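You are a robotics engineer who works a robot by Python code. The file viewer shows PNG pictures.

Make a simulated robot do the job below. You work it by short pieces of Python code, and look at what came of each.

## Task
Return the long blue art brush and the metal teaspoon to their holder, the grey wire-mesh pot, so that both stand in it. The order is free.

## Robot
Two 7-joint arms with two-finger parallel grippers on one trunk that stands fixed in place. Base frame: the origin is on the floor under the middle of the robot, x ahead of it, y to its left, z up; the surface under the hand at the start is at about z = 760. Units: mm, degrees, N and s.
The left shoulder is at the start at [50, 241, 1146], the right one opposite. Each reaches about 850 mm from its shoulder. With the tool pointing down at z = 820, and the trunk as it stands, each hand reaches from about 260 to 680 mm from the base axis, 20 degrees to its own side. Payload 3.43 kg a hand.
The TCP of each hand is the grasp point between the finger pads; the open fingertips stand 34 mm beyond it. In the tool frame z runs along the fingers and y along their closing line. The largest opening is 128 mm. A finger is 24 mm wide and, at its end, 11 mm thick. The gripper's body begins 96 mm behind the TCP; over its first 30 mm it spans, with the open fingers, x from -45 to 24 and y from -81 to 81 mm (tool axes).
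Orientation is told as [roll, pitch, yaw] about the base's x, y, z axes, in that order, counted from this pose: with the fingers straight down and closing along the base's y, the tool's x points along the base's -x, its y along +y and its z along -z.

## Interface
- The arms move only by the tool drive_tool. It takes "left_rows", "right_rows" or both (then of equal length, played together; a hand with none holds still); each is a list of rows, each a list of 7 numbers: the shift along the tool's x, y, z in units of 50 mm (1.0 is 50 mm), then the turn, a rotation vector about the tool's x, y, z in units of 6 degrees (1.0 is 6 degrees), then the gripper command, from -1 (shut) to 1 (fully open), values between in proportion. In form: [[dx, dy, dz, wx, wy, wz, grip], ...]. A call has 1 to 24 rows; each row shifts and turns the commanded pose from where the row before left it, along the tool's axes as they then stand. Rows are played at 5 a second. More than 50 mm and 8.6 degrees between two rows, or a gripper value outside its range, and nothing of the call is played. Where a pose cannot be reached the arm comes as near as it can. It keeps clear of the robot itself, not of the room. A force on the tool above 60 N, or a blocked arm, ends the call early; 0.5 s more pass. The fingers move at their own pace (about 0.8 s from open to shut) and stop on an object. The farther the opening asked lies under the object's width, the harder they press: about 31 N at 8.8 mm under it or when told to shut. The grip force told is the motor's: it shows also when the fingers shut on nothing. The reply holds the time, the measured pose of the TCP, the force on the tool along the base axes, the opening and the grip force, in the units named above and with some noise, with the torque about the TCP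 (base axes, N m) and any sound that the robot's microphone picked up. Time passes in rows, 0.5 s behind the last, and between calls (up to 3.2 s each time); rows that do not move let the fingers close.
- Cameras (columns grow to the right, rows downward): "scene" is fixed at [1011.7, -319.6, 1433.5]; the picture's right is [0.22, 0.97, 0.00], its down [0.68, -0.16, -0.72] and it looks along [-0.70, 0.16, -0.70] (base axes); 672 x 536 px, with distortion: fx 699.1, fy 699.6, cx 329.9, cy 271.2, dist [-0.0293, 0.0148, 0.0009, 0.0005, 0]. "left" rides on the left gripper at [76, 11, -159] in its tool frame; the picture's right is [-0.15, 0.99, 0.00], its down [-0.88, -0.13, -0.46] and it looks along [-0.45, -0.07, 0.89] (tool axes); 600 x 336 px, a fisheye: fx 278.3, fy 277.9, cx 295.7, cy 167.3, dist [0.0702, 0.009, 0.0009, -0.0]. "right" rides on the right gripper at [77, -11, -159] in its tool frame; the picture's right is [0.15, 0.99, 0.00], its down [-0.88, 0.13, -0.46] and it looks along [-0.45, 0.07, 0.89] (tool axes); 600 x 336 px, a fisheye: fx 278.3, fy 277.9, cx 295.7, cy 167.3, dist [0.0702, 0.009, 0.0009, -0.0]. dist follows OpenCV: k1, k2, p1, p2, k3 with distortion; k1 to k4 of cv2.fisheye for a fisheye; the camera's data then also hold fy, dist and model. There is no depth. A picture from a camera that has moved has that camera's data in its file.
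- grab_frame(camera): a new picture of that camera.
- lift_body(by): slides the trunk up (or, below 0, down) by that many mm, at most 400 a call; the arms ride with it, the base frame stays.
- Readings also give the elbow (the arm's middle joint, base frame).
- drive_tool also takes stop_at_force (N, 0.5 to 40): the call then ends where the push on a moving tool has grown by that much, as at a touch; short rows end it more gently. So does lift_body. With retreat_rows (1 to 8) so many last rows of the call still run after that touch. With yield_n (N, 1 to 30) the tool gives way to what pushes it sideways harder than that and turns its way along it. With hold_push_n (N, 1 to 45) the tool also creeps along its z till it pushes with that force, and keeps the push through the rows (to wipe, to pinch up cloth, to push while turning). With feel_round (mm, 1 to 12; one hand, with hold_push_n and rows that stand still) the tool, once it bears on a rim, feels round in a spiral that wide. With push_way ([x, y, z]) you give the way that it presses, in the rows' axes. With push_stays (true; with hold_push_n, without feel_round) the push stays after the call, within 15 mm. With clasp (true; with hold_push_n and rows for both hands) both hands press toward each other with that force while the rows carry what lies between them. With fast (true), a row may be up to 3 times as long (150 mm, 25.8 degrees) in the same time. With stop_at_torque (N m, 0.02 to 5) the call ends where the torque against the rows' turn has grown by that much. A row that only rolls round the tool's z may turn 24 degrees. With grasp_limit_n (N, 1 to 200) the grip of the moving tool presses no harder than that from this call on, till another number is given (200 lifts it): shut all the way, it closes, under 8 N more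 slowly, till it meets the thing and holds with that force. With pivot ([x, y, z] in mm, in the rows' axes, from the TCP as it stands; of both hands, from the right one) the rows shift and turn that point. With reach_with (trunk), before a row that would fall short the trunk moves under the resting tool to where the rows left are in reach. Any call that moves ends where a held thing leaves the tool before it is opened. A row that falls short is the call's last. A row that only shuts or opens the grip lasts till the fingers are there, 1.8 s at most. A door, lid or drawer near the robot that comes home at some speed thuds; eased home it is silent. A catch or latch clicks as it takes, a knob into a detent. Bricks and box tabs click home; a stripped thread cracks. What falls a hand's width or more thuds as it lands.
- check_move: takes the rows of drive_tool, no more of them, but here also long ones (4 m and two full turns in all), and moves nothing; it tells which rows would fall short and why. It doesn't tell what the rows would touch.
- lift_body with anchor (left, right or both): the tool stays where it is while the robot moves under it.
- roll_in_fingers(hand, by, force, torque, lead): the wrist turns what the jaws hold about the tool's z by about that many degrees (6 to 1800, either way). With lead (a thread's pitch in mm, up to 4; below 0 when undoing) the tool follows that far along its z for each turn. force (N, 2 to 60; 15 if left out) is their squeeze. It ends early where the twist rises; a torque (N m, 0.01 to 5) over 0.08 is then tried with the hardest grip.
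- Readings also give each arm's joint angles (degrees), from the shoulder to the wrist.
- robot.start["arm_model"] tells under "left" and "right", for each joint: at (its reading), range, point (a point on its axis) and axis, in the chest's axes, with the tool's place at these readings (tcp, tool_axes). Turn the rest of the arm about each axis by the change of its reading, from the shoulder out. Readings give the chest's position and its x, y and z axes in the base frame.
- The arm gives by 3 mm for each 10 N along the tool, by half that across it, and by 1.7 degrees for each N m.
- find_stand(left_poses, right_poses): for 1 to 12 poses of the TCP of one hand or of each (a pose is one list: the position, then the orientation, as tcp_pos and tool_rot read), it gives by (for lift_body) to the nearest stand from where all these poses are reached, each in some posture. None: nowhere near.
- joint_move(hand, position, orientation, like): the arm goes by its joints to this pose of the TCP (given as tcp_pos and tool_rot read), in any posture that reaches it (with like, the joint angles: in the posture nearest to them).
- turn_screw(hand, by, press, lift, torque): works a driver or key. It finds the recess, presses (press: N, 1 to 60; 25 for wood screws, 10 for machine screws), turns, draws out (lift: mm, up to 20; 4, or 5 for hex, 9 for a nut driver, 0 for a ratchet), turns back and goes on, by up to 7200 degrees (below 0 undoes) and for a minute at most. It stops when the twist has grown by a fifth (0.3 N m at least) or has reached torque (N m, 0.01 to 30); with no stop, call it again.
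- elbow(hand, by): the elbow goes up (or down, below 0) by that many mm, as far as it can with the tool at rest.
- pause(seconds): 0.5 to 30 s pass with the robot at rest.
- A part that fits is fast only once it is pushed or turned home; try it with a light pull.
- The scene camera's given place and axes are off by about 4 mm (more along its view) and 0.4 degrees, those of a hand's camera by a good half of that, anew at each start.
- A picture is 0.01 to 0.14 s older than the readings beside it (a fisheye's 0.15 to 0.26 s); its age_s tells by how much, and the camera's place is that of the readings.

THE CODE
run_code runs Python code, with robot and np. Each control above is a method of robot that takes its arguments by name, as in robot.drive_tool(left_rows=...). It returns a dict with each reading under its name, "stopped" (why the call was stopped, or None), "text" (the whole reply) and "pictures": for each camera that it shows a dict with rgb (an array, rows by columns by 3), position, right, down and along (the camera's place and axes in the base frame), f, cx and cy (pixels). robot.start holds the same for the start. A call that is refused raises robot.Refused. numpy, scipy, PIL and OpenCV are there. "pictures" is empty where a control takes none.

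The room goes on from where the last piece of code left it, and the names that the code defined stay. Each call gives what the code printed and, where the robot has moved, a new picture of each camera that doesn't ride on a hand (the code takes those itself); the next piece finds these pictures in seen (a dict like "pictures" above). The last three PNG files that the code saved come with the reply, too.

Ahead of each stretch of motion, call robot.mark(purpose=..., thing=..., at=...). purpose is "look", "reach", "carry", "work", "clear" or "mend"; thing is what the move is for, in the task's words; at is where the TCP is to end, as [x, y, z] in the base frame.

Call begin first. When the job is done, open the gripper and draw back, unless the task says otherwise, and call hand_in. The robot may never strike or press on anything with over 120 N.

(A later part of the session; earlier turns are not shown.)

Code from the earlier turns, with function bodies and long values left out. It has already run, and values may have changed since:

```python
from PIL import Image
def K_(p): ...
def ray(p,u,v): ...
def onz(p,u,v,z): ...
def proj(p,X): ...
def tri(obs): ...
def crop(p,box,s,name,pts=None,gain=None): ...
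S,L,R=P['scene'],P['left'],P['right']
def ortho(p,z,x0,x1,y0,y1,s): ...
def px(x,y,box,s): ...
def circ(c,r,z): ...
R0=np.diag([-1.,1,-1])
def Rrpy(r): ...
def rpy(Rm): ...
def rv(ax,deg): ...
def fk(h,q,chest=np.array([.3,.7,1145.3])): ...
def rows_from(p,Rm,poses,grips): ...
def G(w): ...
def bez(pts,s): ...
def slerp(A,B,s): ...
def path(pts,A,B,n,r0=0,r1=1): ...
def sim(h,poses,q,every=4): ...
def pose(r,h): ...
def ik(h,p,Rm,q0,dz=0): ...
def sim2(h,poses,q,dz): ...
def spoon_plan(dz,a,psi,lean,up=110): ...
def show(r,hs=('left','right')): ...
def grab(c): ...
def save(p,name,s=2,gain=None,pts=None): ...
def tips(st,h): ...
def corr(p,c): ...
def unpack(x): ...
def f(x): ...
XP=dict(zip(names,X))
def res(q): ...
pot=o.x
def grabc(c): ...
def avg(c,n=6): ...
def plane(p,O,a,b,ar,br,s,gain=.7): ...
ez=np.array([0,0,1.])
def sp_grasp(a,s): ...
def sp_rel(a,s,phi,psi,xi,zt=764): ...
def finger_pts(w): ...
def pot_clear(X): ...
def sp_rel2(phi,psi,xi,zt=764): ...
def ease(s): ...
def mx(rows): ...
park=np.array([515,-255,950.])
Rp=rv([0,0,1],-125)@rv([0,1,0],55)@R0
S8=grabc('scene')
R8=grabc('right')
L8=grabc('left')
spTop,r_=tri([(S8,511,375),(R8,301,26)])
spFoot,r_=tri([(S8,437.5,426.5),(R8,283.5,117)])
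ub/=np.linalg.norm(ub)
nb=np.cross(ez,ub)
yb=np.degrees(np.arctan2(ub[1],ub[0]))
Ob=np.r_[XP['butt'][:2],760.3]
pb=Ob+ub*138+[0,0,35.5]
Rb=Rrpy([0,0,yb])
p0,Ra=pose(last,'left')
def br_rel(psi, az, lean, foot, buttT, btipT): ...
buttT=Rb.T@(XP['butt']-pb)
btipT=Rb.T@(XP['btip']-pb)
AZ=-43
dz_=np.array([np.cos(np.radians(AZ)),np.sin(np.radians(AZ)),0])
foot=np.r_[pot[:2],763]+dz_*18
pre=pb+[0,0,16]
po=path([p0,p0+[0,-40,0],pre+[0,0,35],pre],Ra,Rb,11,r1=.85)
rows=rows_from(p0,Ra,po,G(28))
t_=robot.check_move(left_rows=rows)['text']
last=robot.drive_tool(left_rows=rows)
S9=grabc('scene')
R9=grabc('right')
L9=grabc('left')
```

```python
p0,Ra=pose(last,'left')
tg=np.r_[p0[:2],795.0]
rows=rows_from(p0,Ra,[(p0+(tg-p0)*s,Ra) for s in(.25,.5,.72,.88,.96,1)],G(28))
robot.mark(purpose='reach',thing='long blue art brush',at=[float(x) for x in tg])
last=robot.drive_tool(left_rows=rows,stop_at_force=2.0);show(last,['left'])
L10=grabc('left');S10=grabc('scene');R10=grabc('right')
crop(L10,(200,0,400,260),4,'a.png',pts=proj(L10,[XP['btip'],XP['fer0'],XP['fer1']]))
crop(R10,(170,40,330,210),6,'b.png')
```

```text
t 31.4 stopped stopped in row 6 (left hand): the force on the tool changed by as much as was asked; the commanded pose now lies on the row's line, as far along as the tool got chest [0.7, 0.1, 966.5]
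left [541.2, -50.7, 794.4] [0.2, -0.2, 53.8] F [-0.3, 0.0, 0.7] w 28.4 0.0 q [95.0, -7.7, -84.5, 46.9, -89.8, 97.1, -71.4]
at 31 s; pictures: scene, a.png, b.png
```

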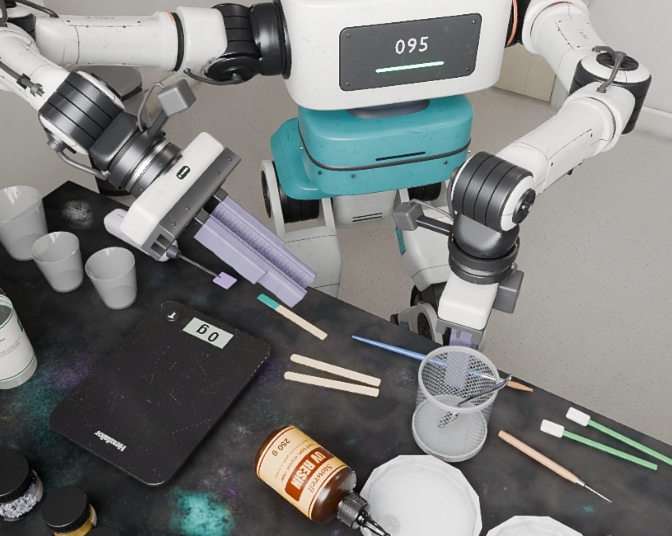

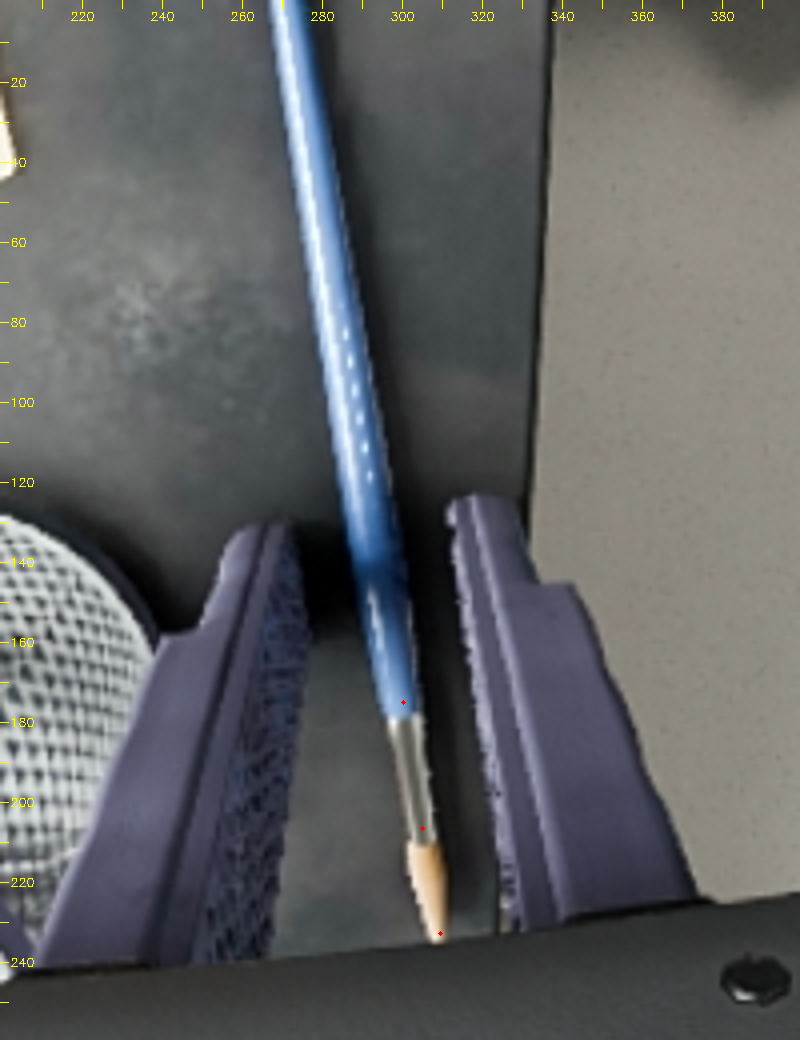

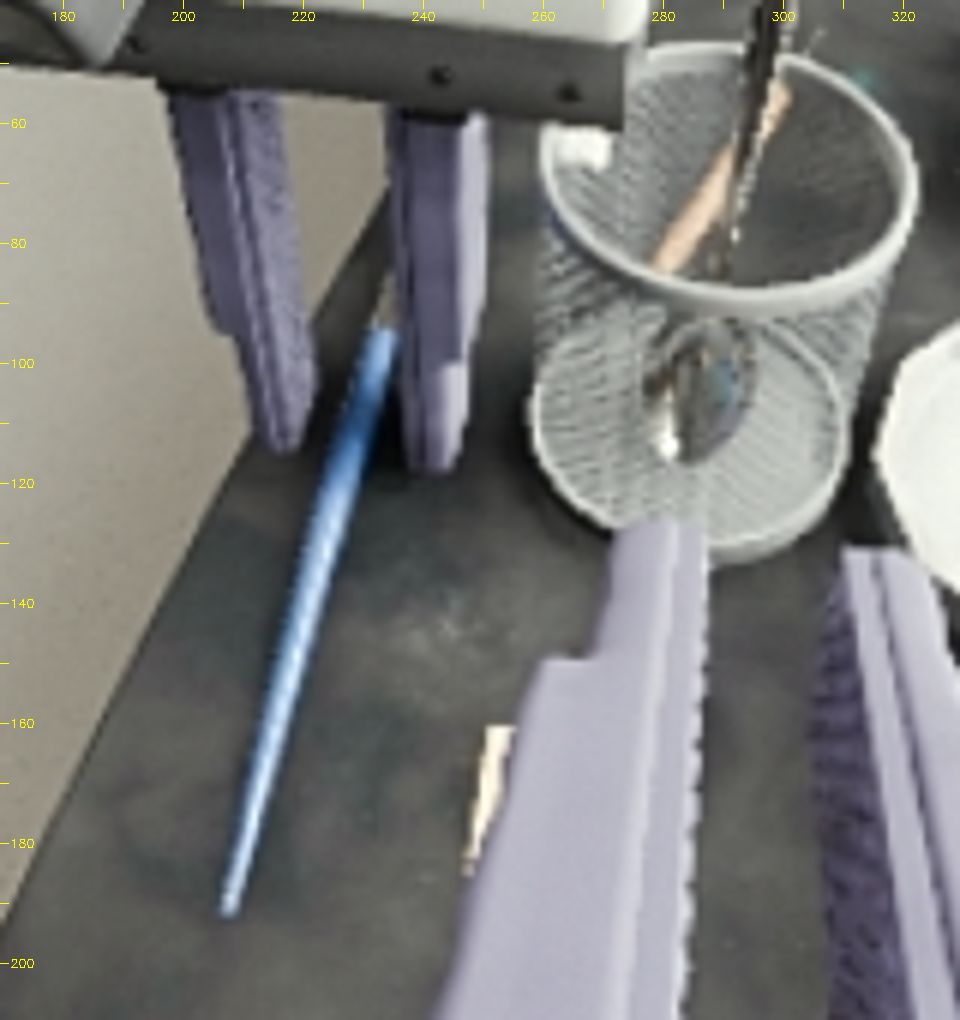

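```python
last=robot.drive_tool(left_rows=[[0,0,0,0,0,0,-1]],grasp_limit_n=16);show(last,['left'])
L11=grabc('left');S11=grabc('scene');R11=grabc('right')
crop(L11,(200,0,400,260),4,'a.png')
p0,Ra=pose(last,'left')
buttT=Ra.T@(XP['butt']+ub*1-p0);btipT=Ra.T@(XP['btip']+ub*1-p0);buttT[1]=btipT[1]=0;print(buttT,btipT)
# bowl edges of the standing spoon
for a_,b_ in[((177,168),(295.5,101)),((206,164),(276.5,101))]:
    Xe,r_=tri([(L9,*a_),(R10,*b_)]);print('bowl edge',Xe,r_,'eta',(Xe[:2]-pot[:2])@dz_[:2])
def brush_pts(p,Rm): return p+np.linspace(buttT,btipT,40)@Rm.T
spoon_pts=np.linspace(spFoot,spTop,40)
from scipy.spatial.distance import cdist
for psi in(-10,-15,-20,-43):
    pe,Re,d=br_rel(psi,AZ,8,foot,buttT,btipT);top=pe+d*115-dz_*12
    po=path([p0,p0+[0,0,190],top+[-55,35,15],top],Ra,Re,19,r0=.12,r1=.97)
    ex=[((pe+top)/2,Re),(pe,Re),(pe-Re[:,2]*60,Re),(pe-Re[:,2]*140+[0,0,30],Re)]
    rows=rows_from(p0,Ra,po+ex,-1)
    print(psi,mx(rows[:19]),min(pot_clear(brush_pts(*x)) for x in po),min(cdist(brush_pts(*x),spoon_pts).min() for x in po+ex[:2]),robot.check_move(left_rows=rows)['text'][:200])
```

```text
t 32.9 stopped None chest [0.7, 0.1, 966.5]
left [541.3, -50.7, 794.4] [0.2, -0.3, 54.1] F [-0.8, 0.0, 0.2] w 8.0 18.3 q [95.0, -7.7, -84.5, 46.9, -89.8, 97.1, -71.1]
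[139.1   0.   31.4] [-87.2   0.   27.9]
bowl edge [ 619.1 -103.   795.5] [6.2, 6.2] eta 10.477766836273876
bowl edge [597.1 -89.2 794.7] [3.4, 3.4] eta -15.068579445529462
-10 (np.float64(24.15370710856245), np.float64(8.57869567927094)) 21.379872981875067 17.207712768839 every row is in reach
-15 (np.float64(24.15612448804636), np.float64(8.763583419498106)) 21.688246147435837 17.20771276883902 every row is in reach
-20 (np.float64(24.158539511882303), np.float64(8.959577680888854)) 22.00446840412434 17.207712768839 every row is in reach
-43 (np.float64(24.169101941700216), np.float64(9.982656901262702)) 23.562136797624827 17.207712768839 every row is in reach
at 33 s; pictures: scene, a.png
```

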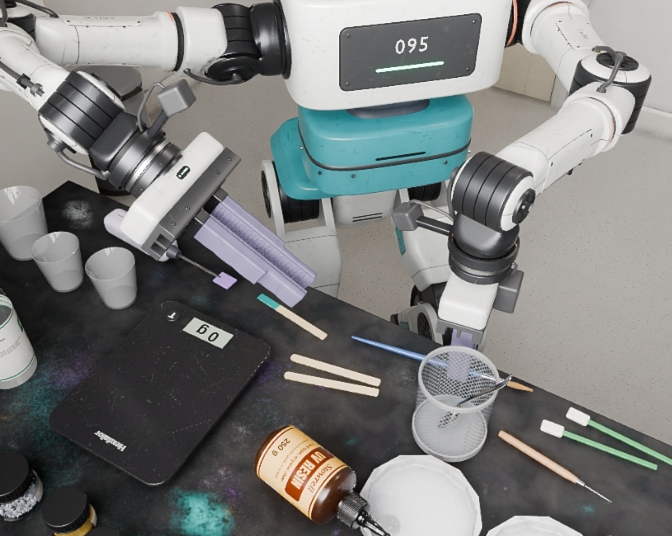

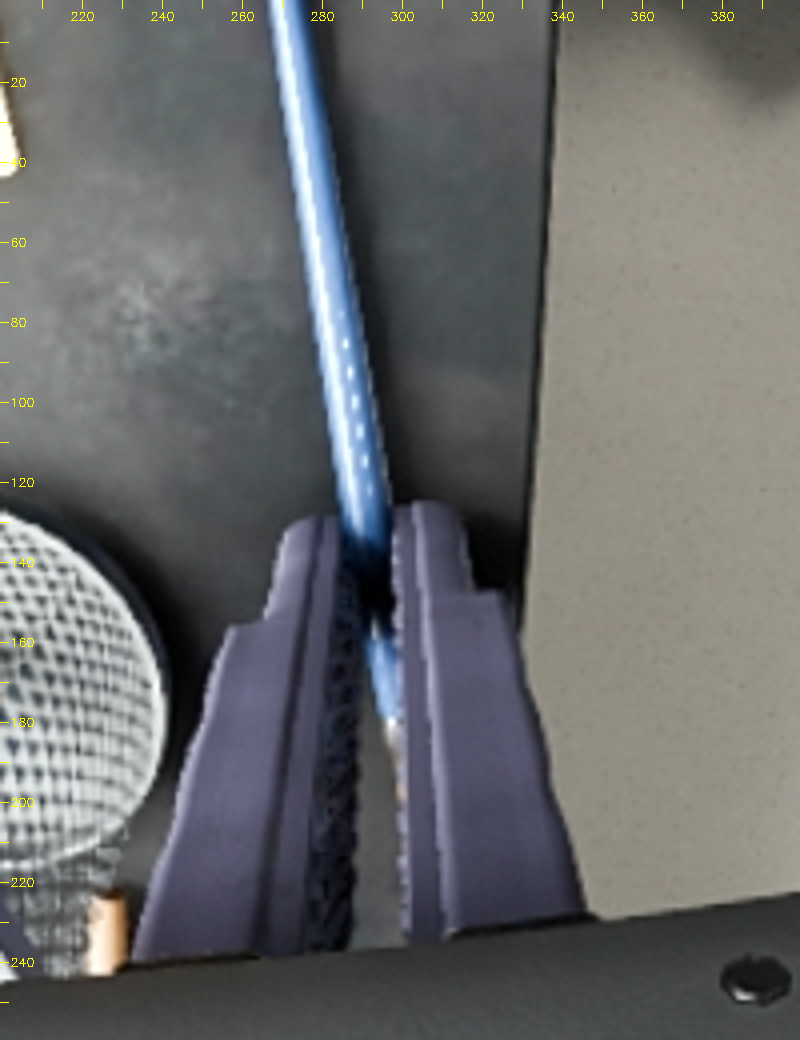

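```python
PSI=-15
pe,Re,d=br_rel(PSI,AZ,8,foot,buttT,btipT);top=pe+ez*112
po=path([p0,p0+[0,0,190],top+[-55,35,15],top],Ra,Re,22,r0=.12,r1=.97)
pr,Rr=pose(last,'right');rf=pr+finger_pts(15)@Rr.T
body=np.array([[x,y,z] for x in(-45,24) for y in(-81,0,81) for z in(-96,-160)]+[[x,y,z] for x in(60,105) for y in(-20,40) for z in(-150,-200)])
print('to right fingers',min(cdist(brush_pts(*x),rf).min() for x in po),min(cdist(p+body@Rm.T,rf).min() for p,Rm in po+[(pe,Re),((pe+top)/2,Re)]),'pot',min(pot_clear(brush_pts(*x)) for x in po),'low',(pe+body@Re.T)[:,2].min())
rows=rows_from(p0,Ra,po,-1);print(mx(rows))
t_=robot.check_move(left_rows=rows+rows_from(top,Re,[((pe+top)/2,Re),(pe,Re)],-1))['text'];print(t_);assert 'every row' in t_
assert min(cdist(brush_pts(*x),rf).min() for x in po)>30
robot.mark(purpose='carry',thing='long blue art brush',at=[float(x) for x in pe])
last=robot.drive_tool(left_rows=rows);show(last)
S12=grabc('scene');R12=grabc('right');L12=grabc('left')
p1,R1_=pose(last,'left');pts=[p1+R1_@x for x in(buttT,btipT)];print(p1-top,pts)
crop(S12,(380,100,580,470),3,'a.png',pts=proj(S12,pts));crop(R12,(150,0,400,150),5,'b.png',pts=proj(R12,pts[:1]))
```

```text
to right fingers 112.85941966982188 51.71267204215176 pot 20.507534442099796 low 820.4423623107443
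(np.float64(20.81640659978747), np.float64(7.556176614104425))
every row is in reach
t 37.8 stopped None chest [0.7, 0.0, 966.5]
left [612.9, -110.0, 1017.6] [25.0, -81.3, -40.3] F [0.4, -0.1, 0.0] w 8.0 18.4 q [118.0, 3.2, -105.3, 91.9, -148.8, 65.6, -83.1]
right [514.2, -254.8, 949.4] [0.2, 54.9, -125.0] F [-0.5, -0.2, 0.1] w 14.8 0.1 q [-37.9, 108.2, 49.7, 103.5, 136.6, -49.0, 142.2]
[-1.1  0.5  0.8] [array([ 626.9, -104.5,  875.8]), array([ 649.7, -125.7, 1100. ])]
at 38 s; pictures: scene, a.png, b.png
```

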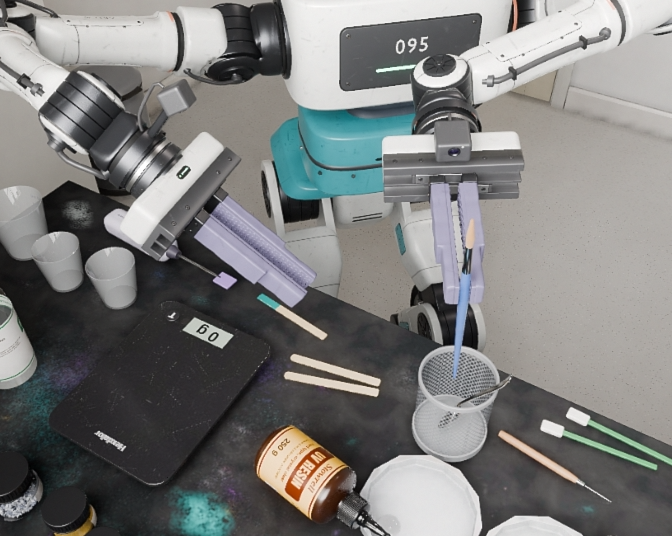

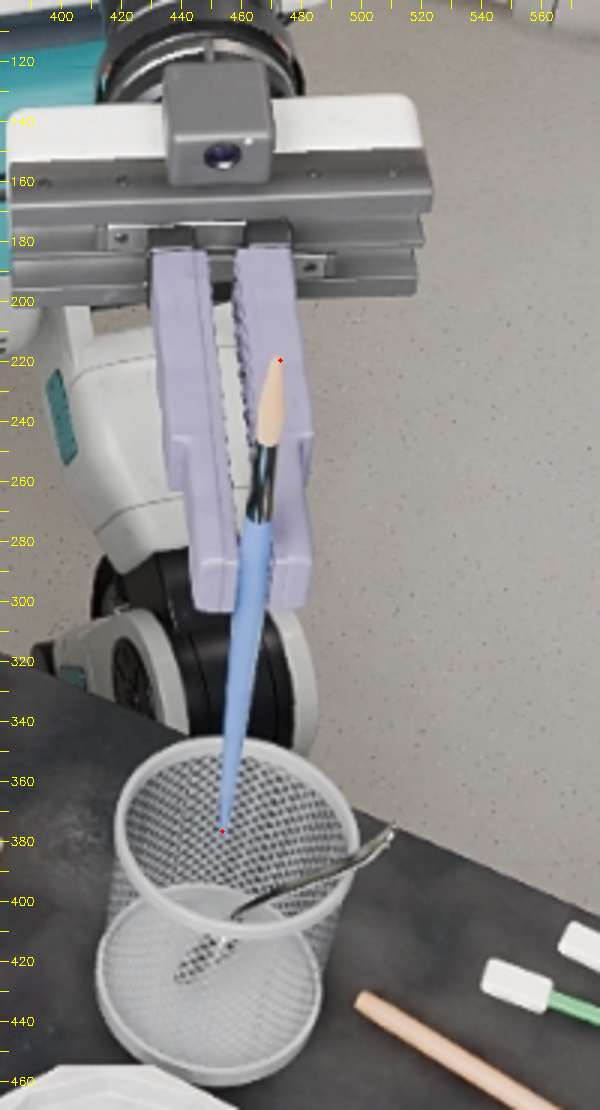

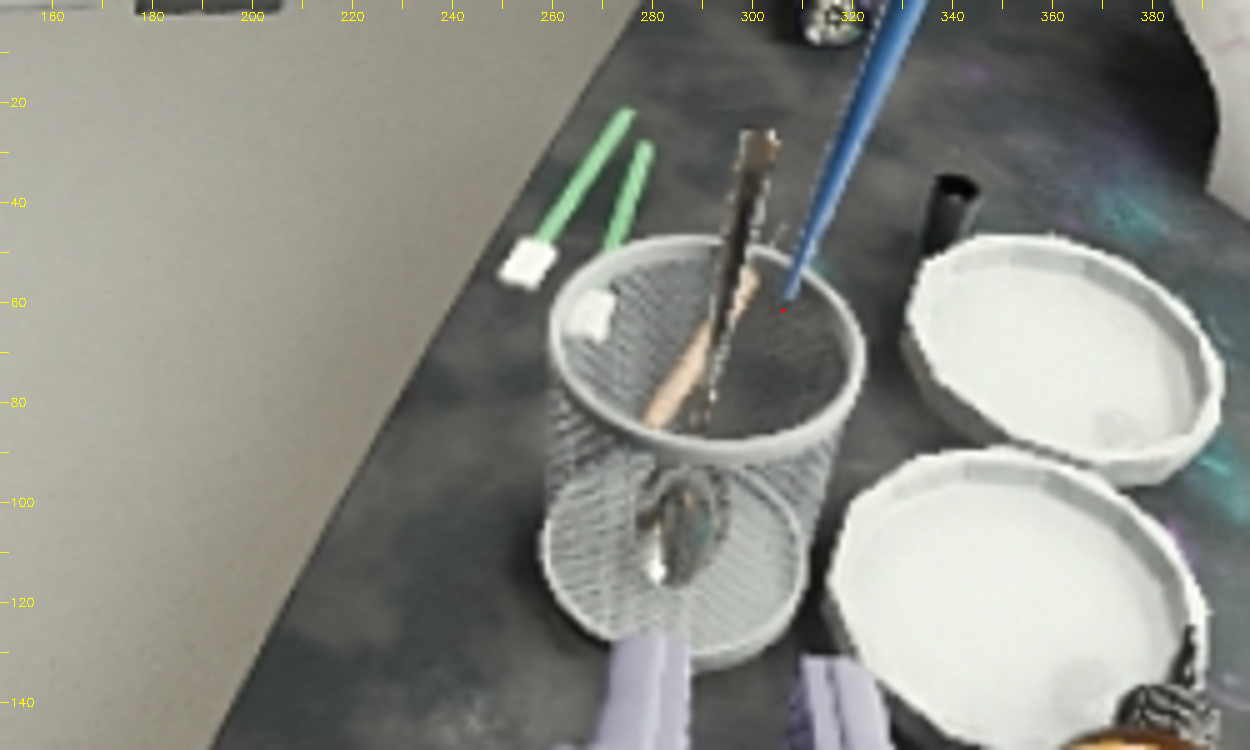

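```python
pre=pe+d*8+dz_*.8
po=path([top,pe+ez*30+dz_*7,pre],Re,Re,8)
print([(round((p+Rm@buttT)[2]),round(((p+Rm@buttT)[:2]-pot[:2])@dz_[:2],1)) for p,Rm in po])
rows=rows_from(top,Re,po,-1)
rows2=rows_from(pre,Re,[(pre-d*1.5*i,Re) for i in range(1,10)],-1)
t_=robot.check_move(left_rows=rows+rows2)['text'];print(t_);assert 'every row' in t_
robot.mark(purpose='carry',thing='long blue art brush',at=[float(x) for x in pe])
last=robot.drive_tool(left_rows=rows);show(last,['left'])
p1,R1_=pose(last,'left');print(p1-pre)
if last['stopped'] is None and np.linalg.norm(p1-pre)<3.5:
    last=robot.drive_tool(left_rows=rows2,stop_at_force=1.5);show(last,['left'])
S13=grabc('scene');R13=grabc('right');L13=grabc('left')
p1,R1_=pose(last,'left');pts=[p1+R1_@x for x in(buttT,btipT)];print(pts)
crop(S13,(380,270,540,480),5,'a.png',pts=proj(S13,pts));save(R13,'b.png',pts=proj(R13,pts[:1]));save(L13,'c.png')
```

```text
[(864, np.float64(18.9)), (847, np.float64(20.2)), (827, np.float64(21.3)), (808, np.float64(22.0)), (792, np.float64(22.0)), (781, np.float64(21.4)), (774, np.float64(20.5)), (771, np.float64(19.9))]
every row is in reach
t 39.6 stopped None chest [0.7, 0.1, 966.5]
left [612.8, -111.4, 912.9] [24.8, -81.2, -40.0] F [0.2, -0.4, -0.1] w 8.0 17.3 q [107.7, 0.7, -112.5, 93.5, -162.1, 69.2, -72.8]
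[-2.6  0.4  0.2]
t 41.7 stopped stopped in row 8 (left hand): the force on the tool changed by as much as was asked; the commanded pose now lies on the row's line, as far along as the tool got chest [0.7, 0.1, 966.5]
left [612.9, -110.3, 906.0] [25.0, -81.4, -40.4] F [-0.6, -0.9, 0.1] w 8.0 17.8 q [106.9, 0.7, -113.1, 93.7, -163.2, 69.6, -72.0]
[array([ 627.1, -105. ,  764.2]), array([ 649.5, -126. ,  988.4])]
at 42 s; pictures: scene, a.png, b.png, c.png
```

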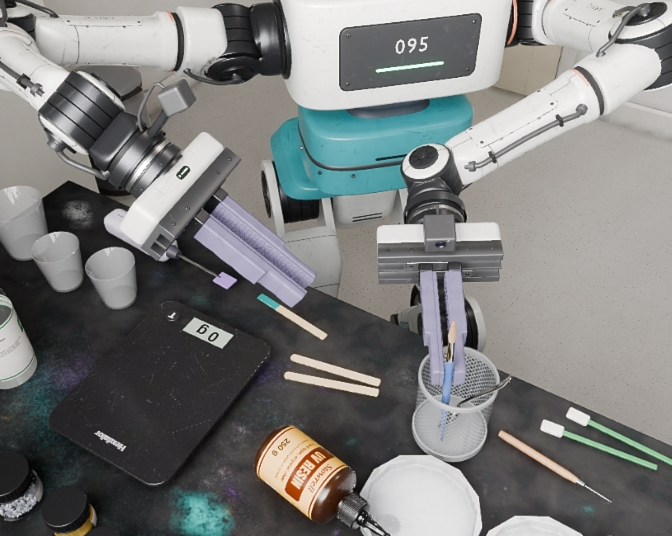

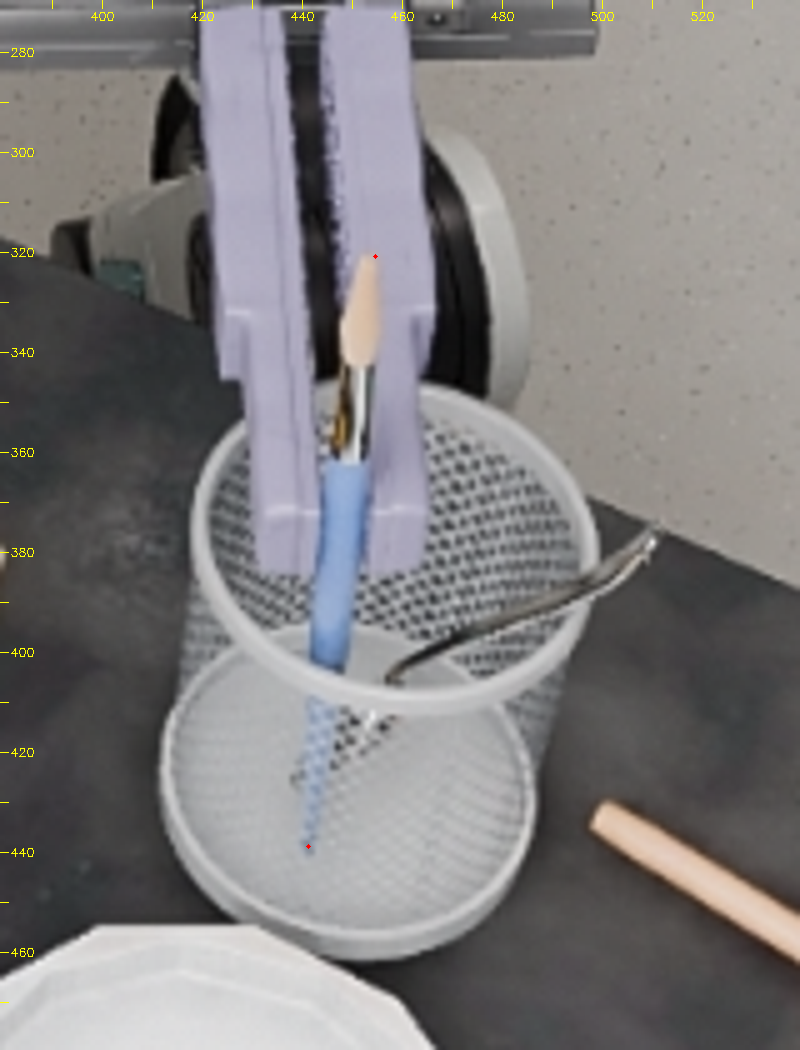

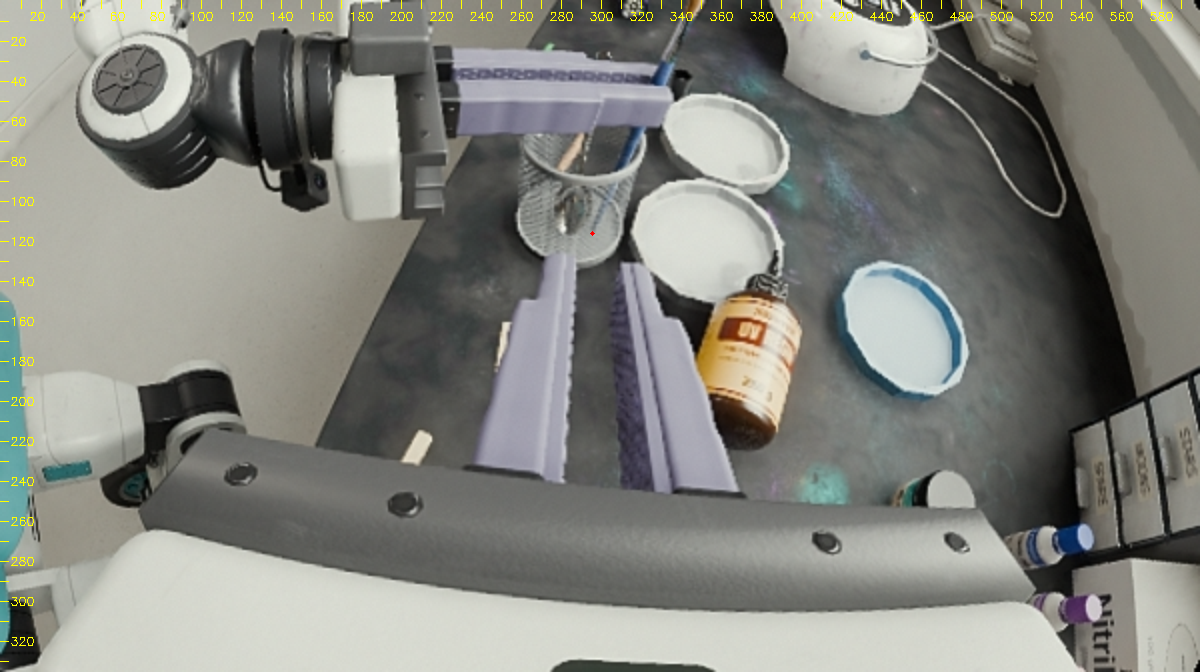

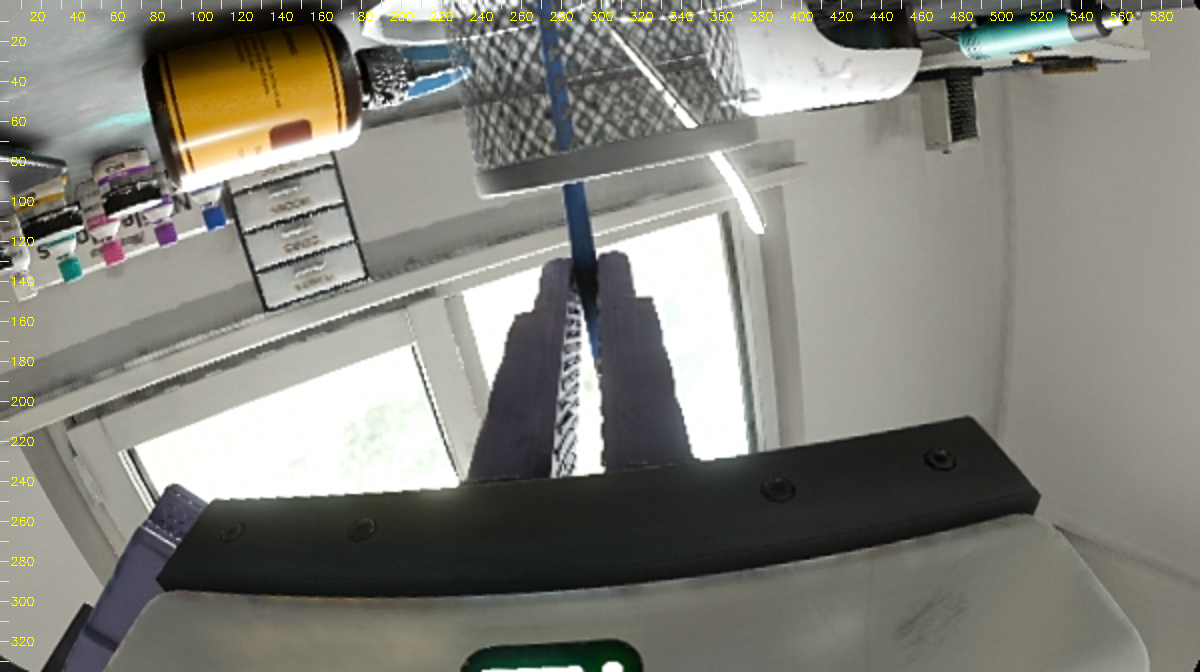

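```python
p0,Ra=pose(last,'left')
park=np.array([500,-35,955.]);Rp=rv([0,0,1],-22)@rv([0,1,0],-68)@R0
po=path([p0,p0-Ra[:,2]*70+[0,0,10],park],Ra,Rp,9,r0=.2)
rows=[[0,0,0,0,0,0,G(28)]]*2+rows_from(p0,Ra,po,[G(28)]*4+[G(60)]*5);print(mx(rows))
t_=robot.check_move(left_rows=rows)['text'];print(t_);assert 'every row' in t_
robot.mark(purpose='clear',thing='long blue art brush',at=[float(x) for x in park])
last=robot.drive_tool(left_rows=rows);show(last);print(last['text'][-200:])
S14=grabc('scene');R14=grabc('right');L14=grabc('left')
crop(S14,(380,270,540,480),5,'a.png');save(R14,'b.png');save(L14,'c.png')
```

```text
(np.float64(21.573134755884922), np.float64(2.9421455138057935))
every row is in reach
t 44.8 stopped None chest [0.7, 0.0, 966.5]
left [500.5, -34.2, 952.7] [-0.8, -68.1, -21.0] F [0.2, -0.2, 0.0] w 60.0 0.0 q [120.2, 21.9, -102.1, 123.7, -138.0, 69.8, -81.2]
right [514.3, -254.8, 949.3] [0.2, 54.9, -125.0] F [0.7, 1.4, 0.3] w 14.8 0.0 q [-37.9, 108.2, 49.7, 103.5, 136.6, -49.0, 142.2]
low a turn about the tool's z of: [160.0, -300.0]
trunk travel left (down, up): [-137.0, 264.0]
chest position: [0.7, 0.0, 966.5]
chest axes: [[1.0, 0.0, 0.0], [0.0, 1.0, 0.0001], [0.0, -0.0001, 1.0]]
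at 45 s; pictures: scene, a.png, b.png, c.png
```

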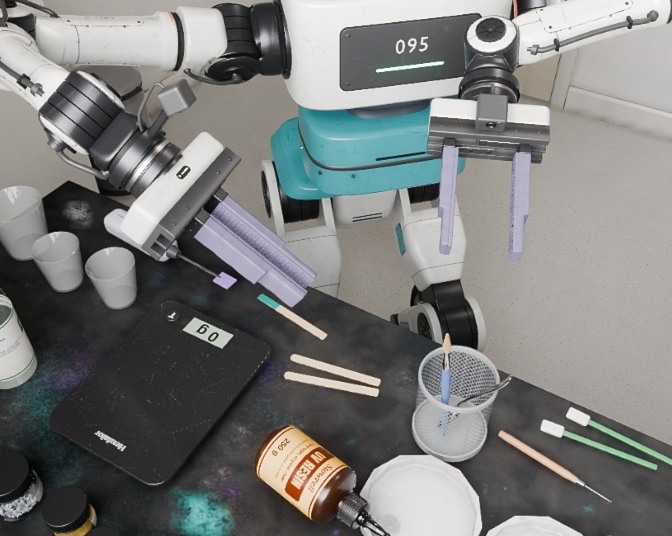

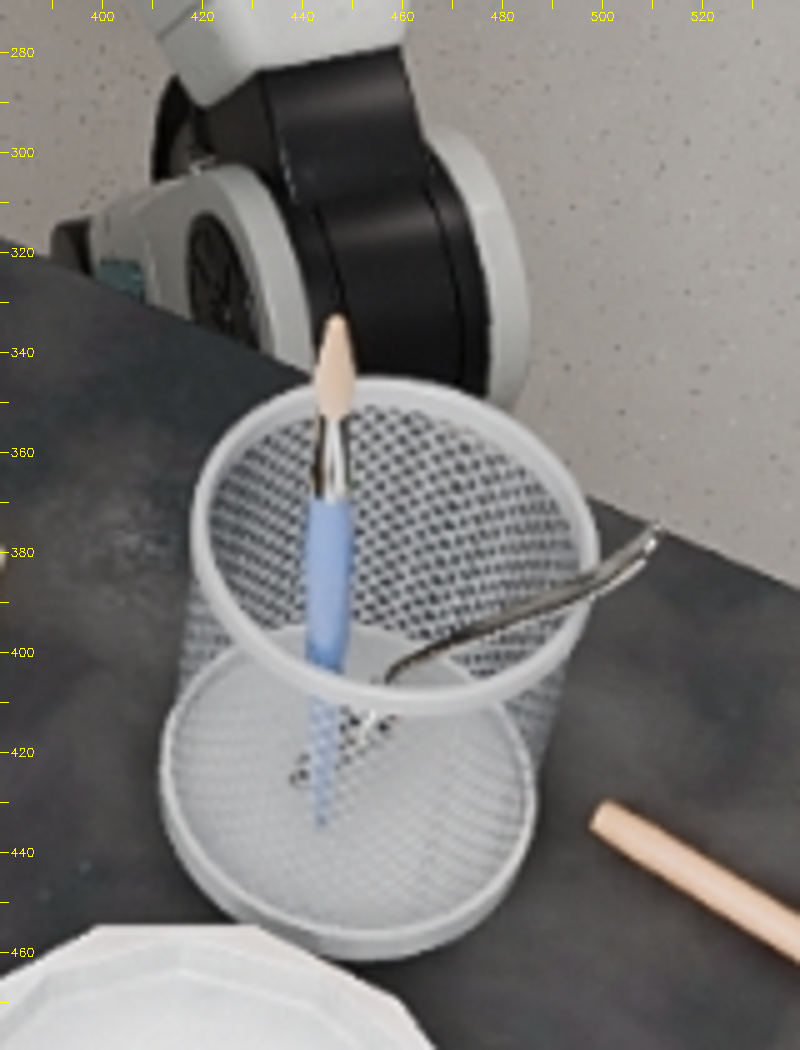

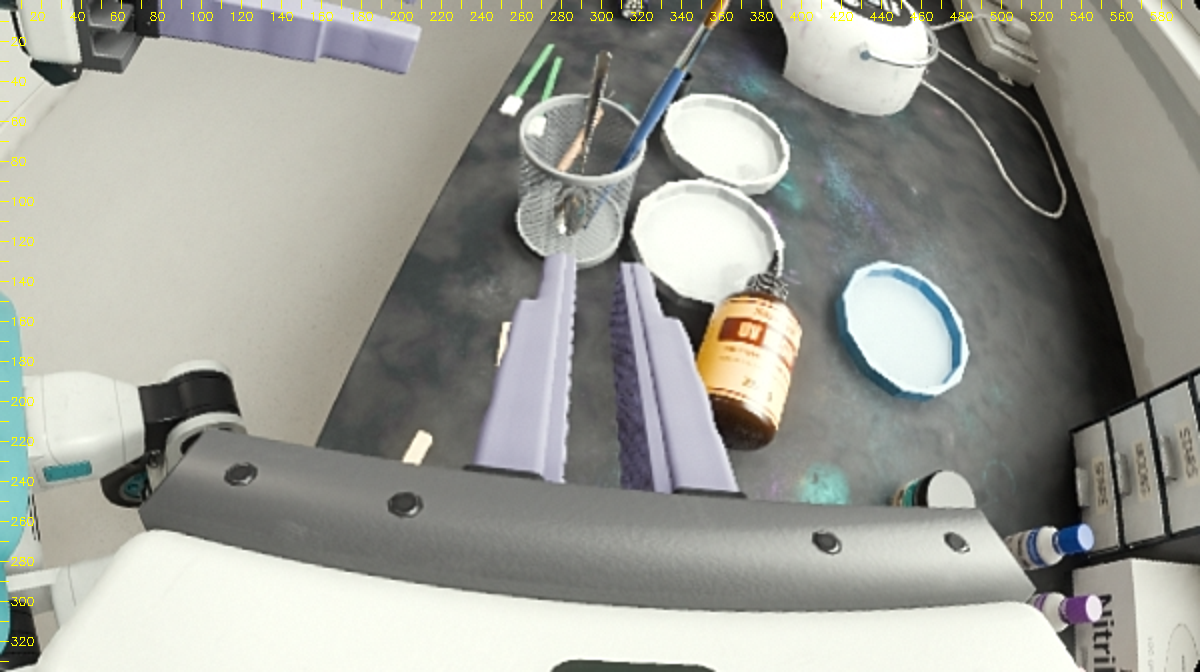

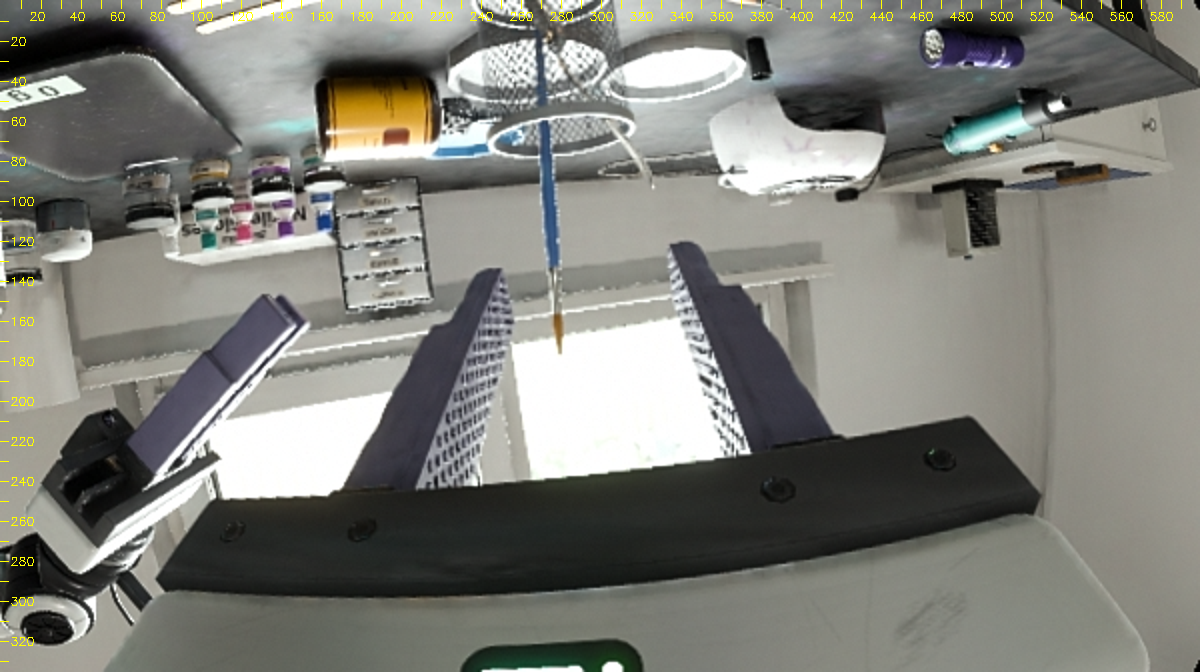

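```python
robot.mark(purpose='clear',thing='long blue art brush and metal teaspoon',at=[float(x) for x in last['left_tcp_pos']])
last=robot.drive_tool(left_rows=[[0,0,0,0,0,0,1]],right_rows=[[0,0,0,0,0,0,1]])
last=robot.pause(seconds=3);show(last)
S15=grabc('scene');R15=grabc('right');L15=grabc('left')
crop(S15,(380,270,540,480),5,'a.png');save(R15,'b.png')
Image.fromarray(np.clip(3*np.abs(S15['rgb'].astype(int)-S['rgb']),0,255).astype(np.uint8)).save('c.png')
bt,r1=tri([(S14,446.5,332),(L14,279.5,176.5)]);bf,r2=tri([(S14,443.3,434.5),(R14,291.5,114)])
print(bt,r1,bf,r2,'lean',np.degrees(np.arccos((bt-bf)[2]/np.linalg.norm(bt-bf))),'spoon lean',np.degrees(np.arccos((spTop-spFoot)[2]/np.linalg.norm(spTop-spFoot))))
```

```text
t 49.3 stopped None chest [0.7, 0.1, 966.5]
left [500.2, -34.2, 952.7] [-0.8, -68.1, -21.0] F [-0.8, -0.2, -0.2] w 127.9 0.1 q [120.2, 21.9, -102.1, 123.7, -137.9, 69.9, -81.2]
right [514.2, -254.7, 949.4] [0.2, 54.9, -125.0] F [-0.3, 0.9, 0.2] w 127.9 0.0 q [-37.9, 108.2, 49.7, 103.5, 136.6, -49.0, 142.2]
[ 655.9 -134.7  983.3] [0.4, 0.4] [ 622.9 -100.4  766. ] [1.0, 1.0] lean 12.342669879239272 spoon lean 25.47205995842913
at 49 s; pictures: scene, a.png, b.png, c.png
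```

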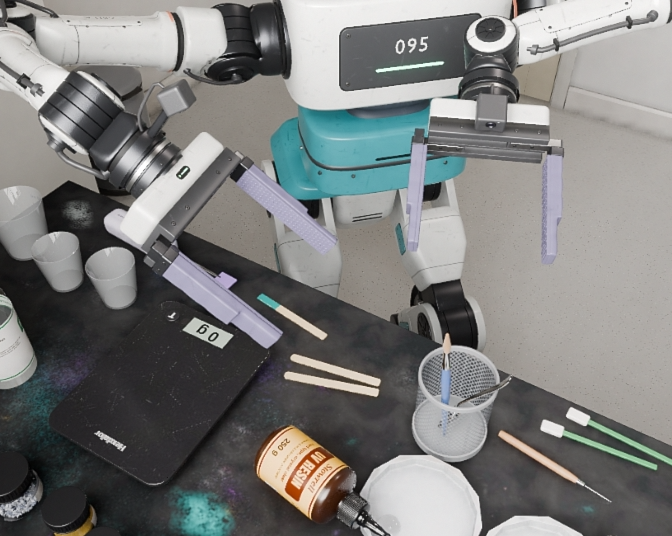

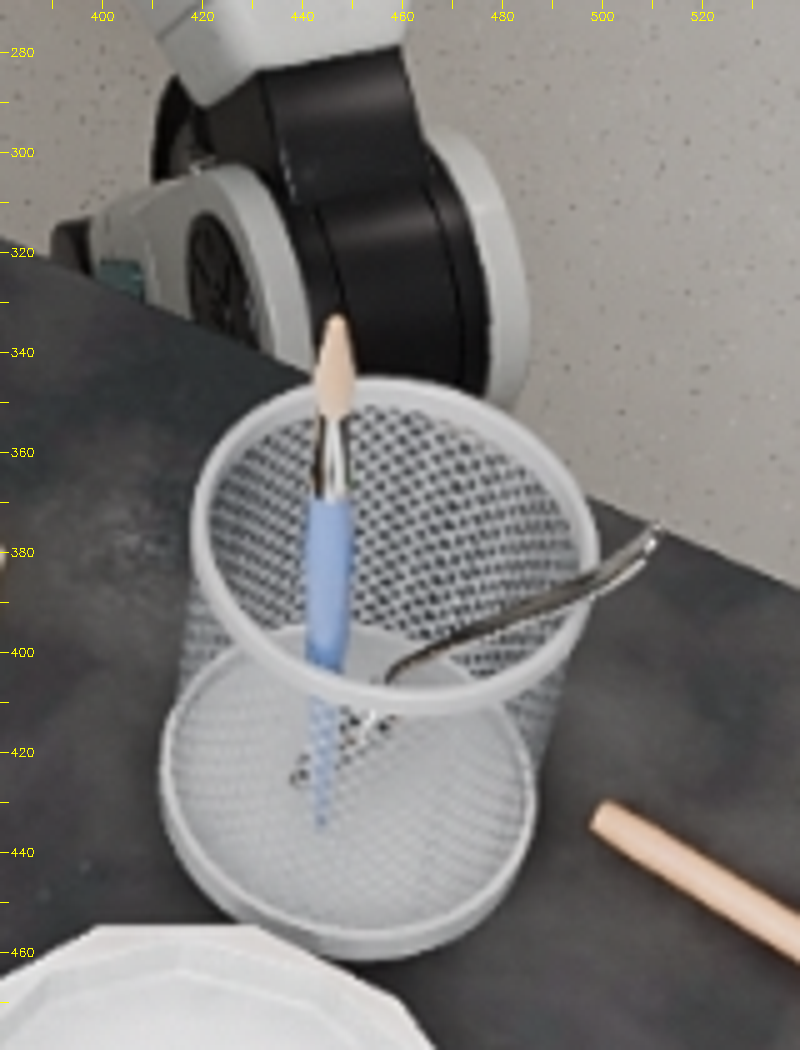

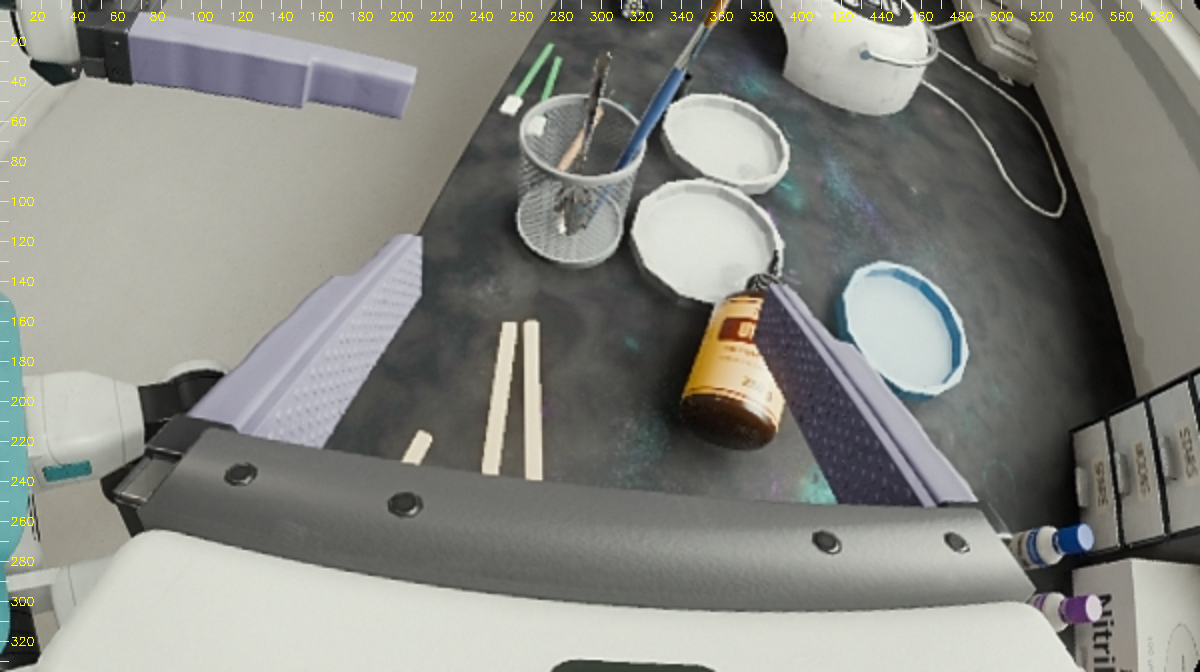

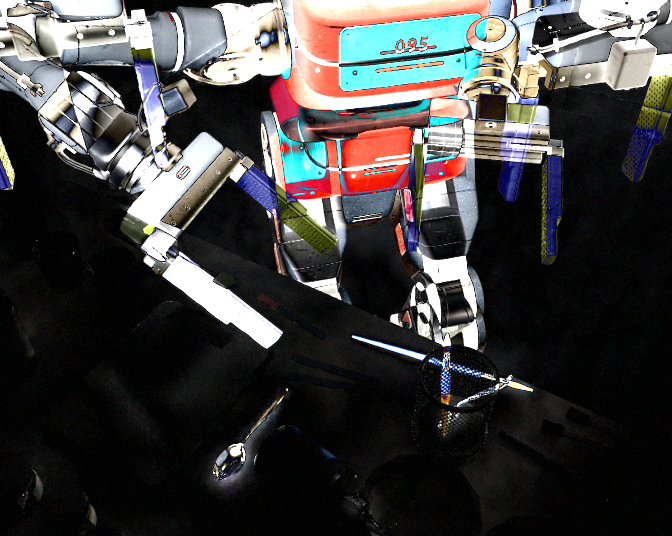

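Request:
hand_in()

```text
Handed in.
```

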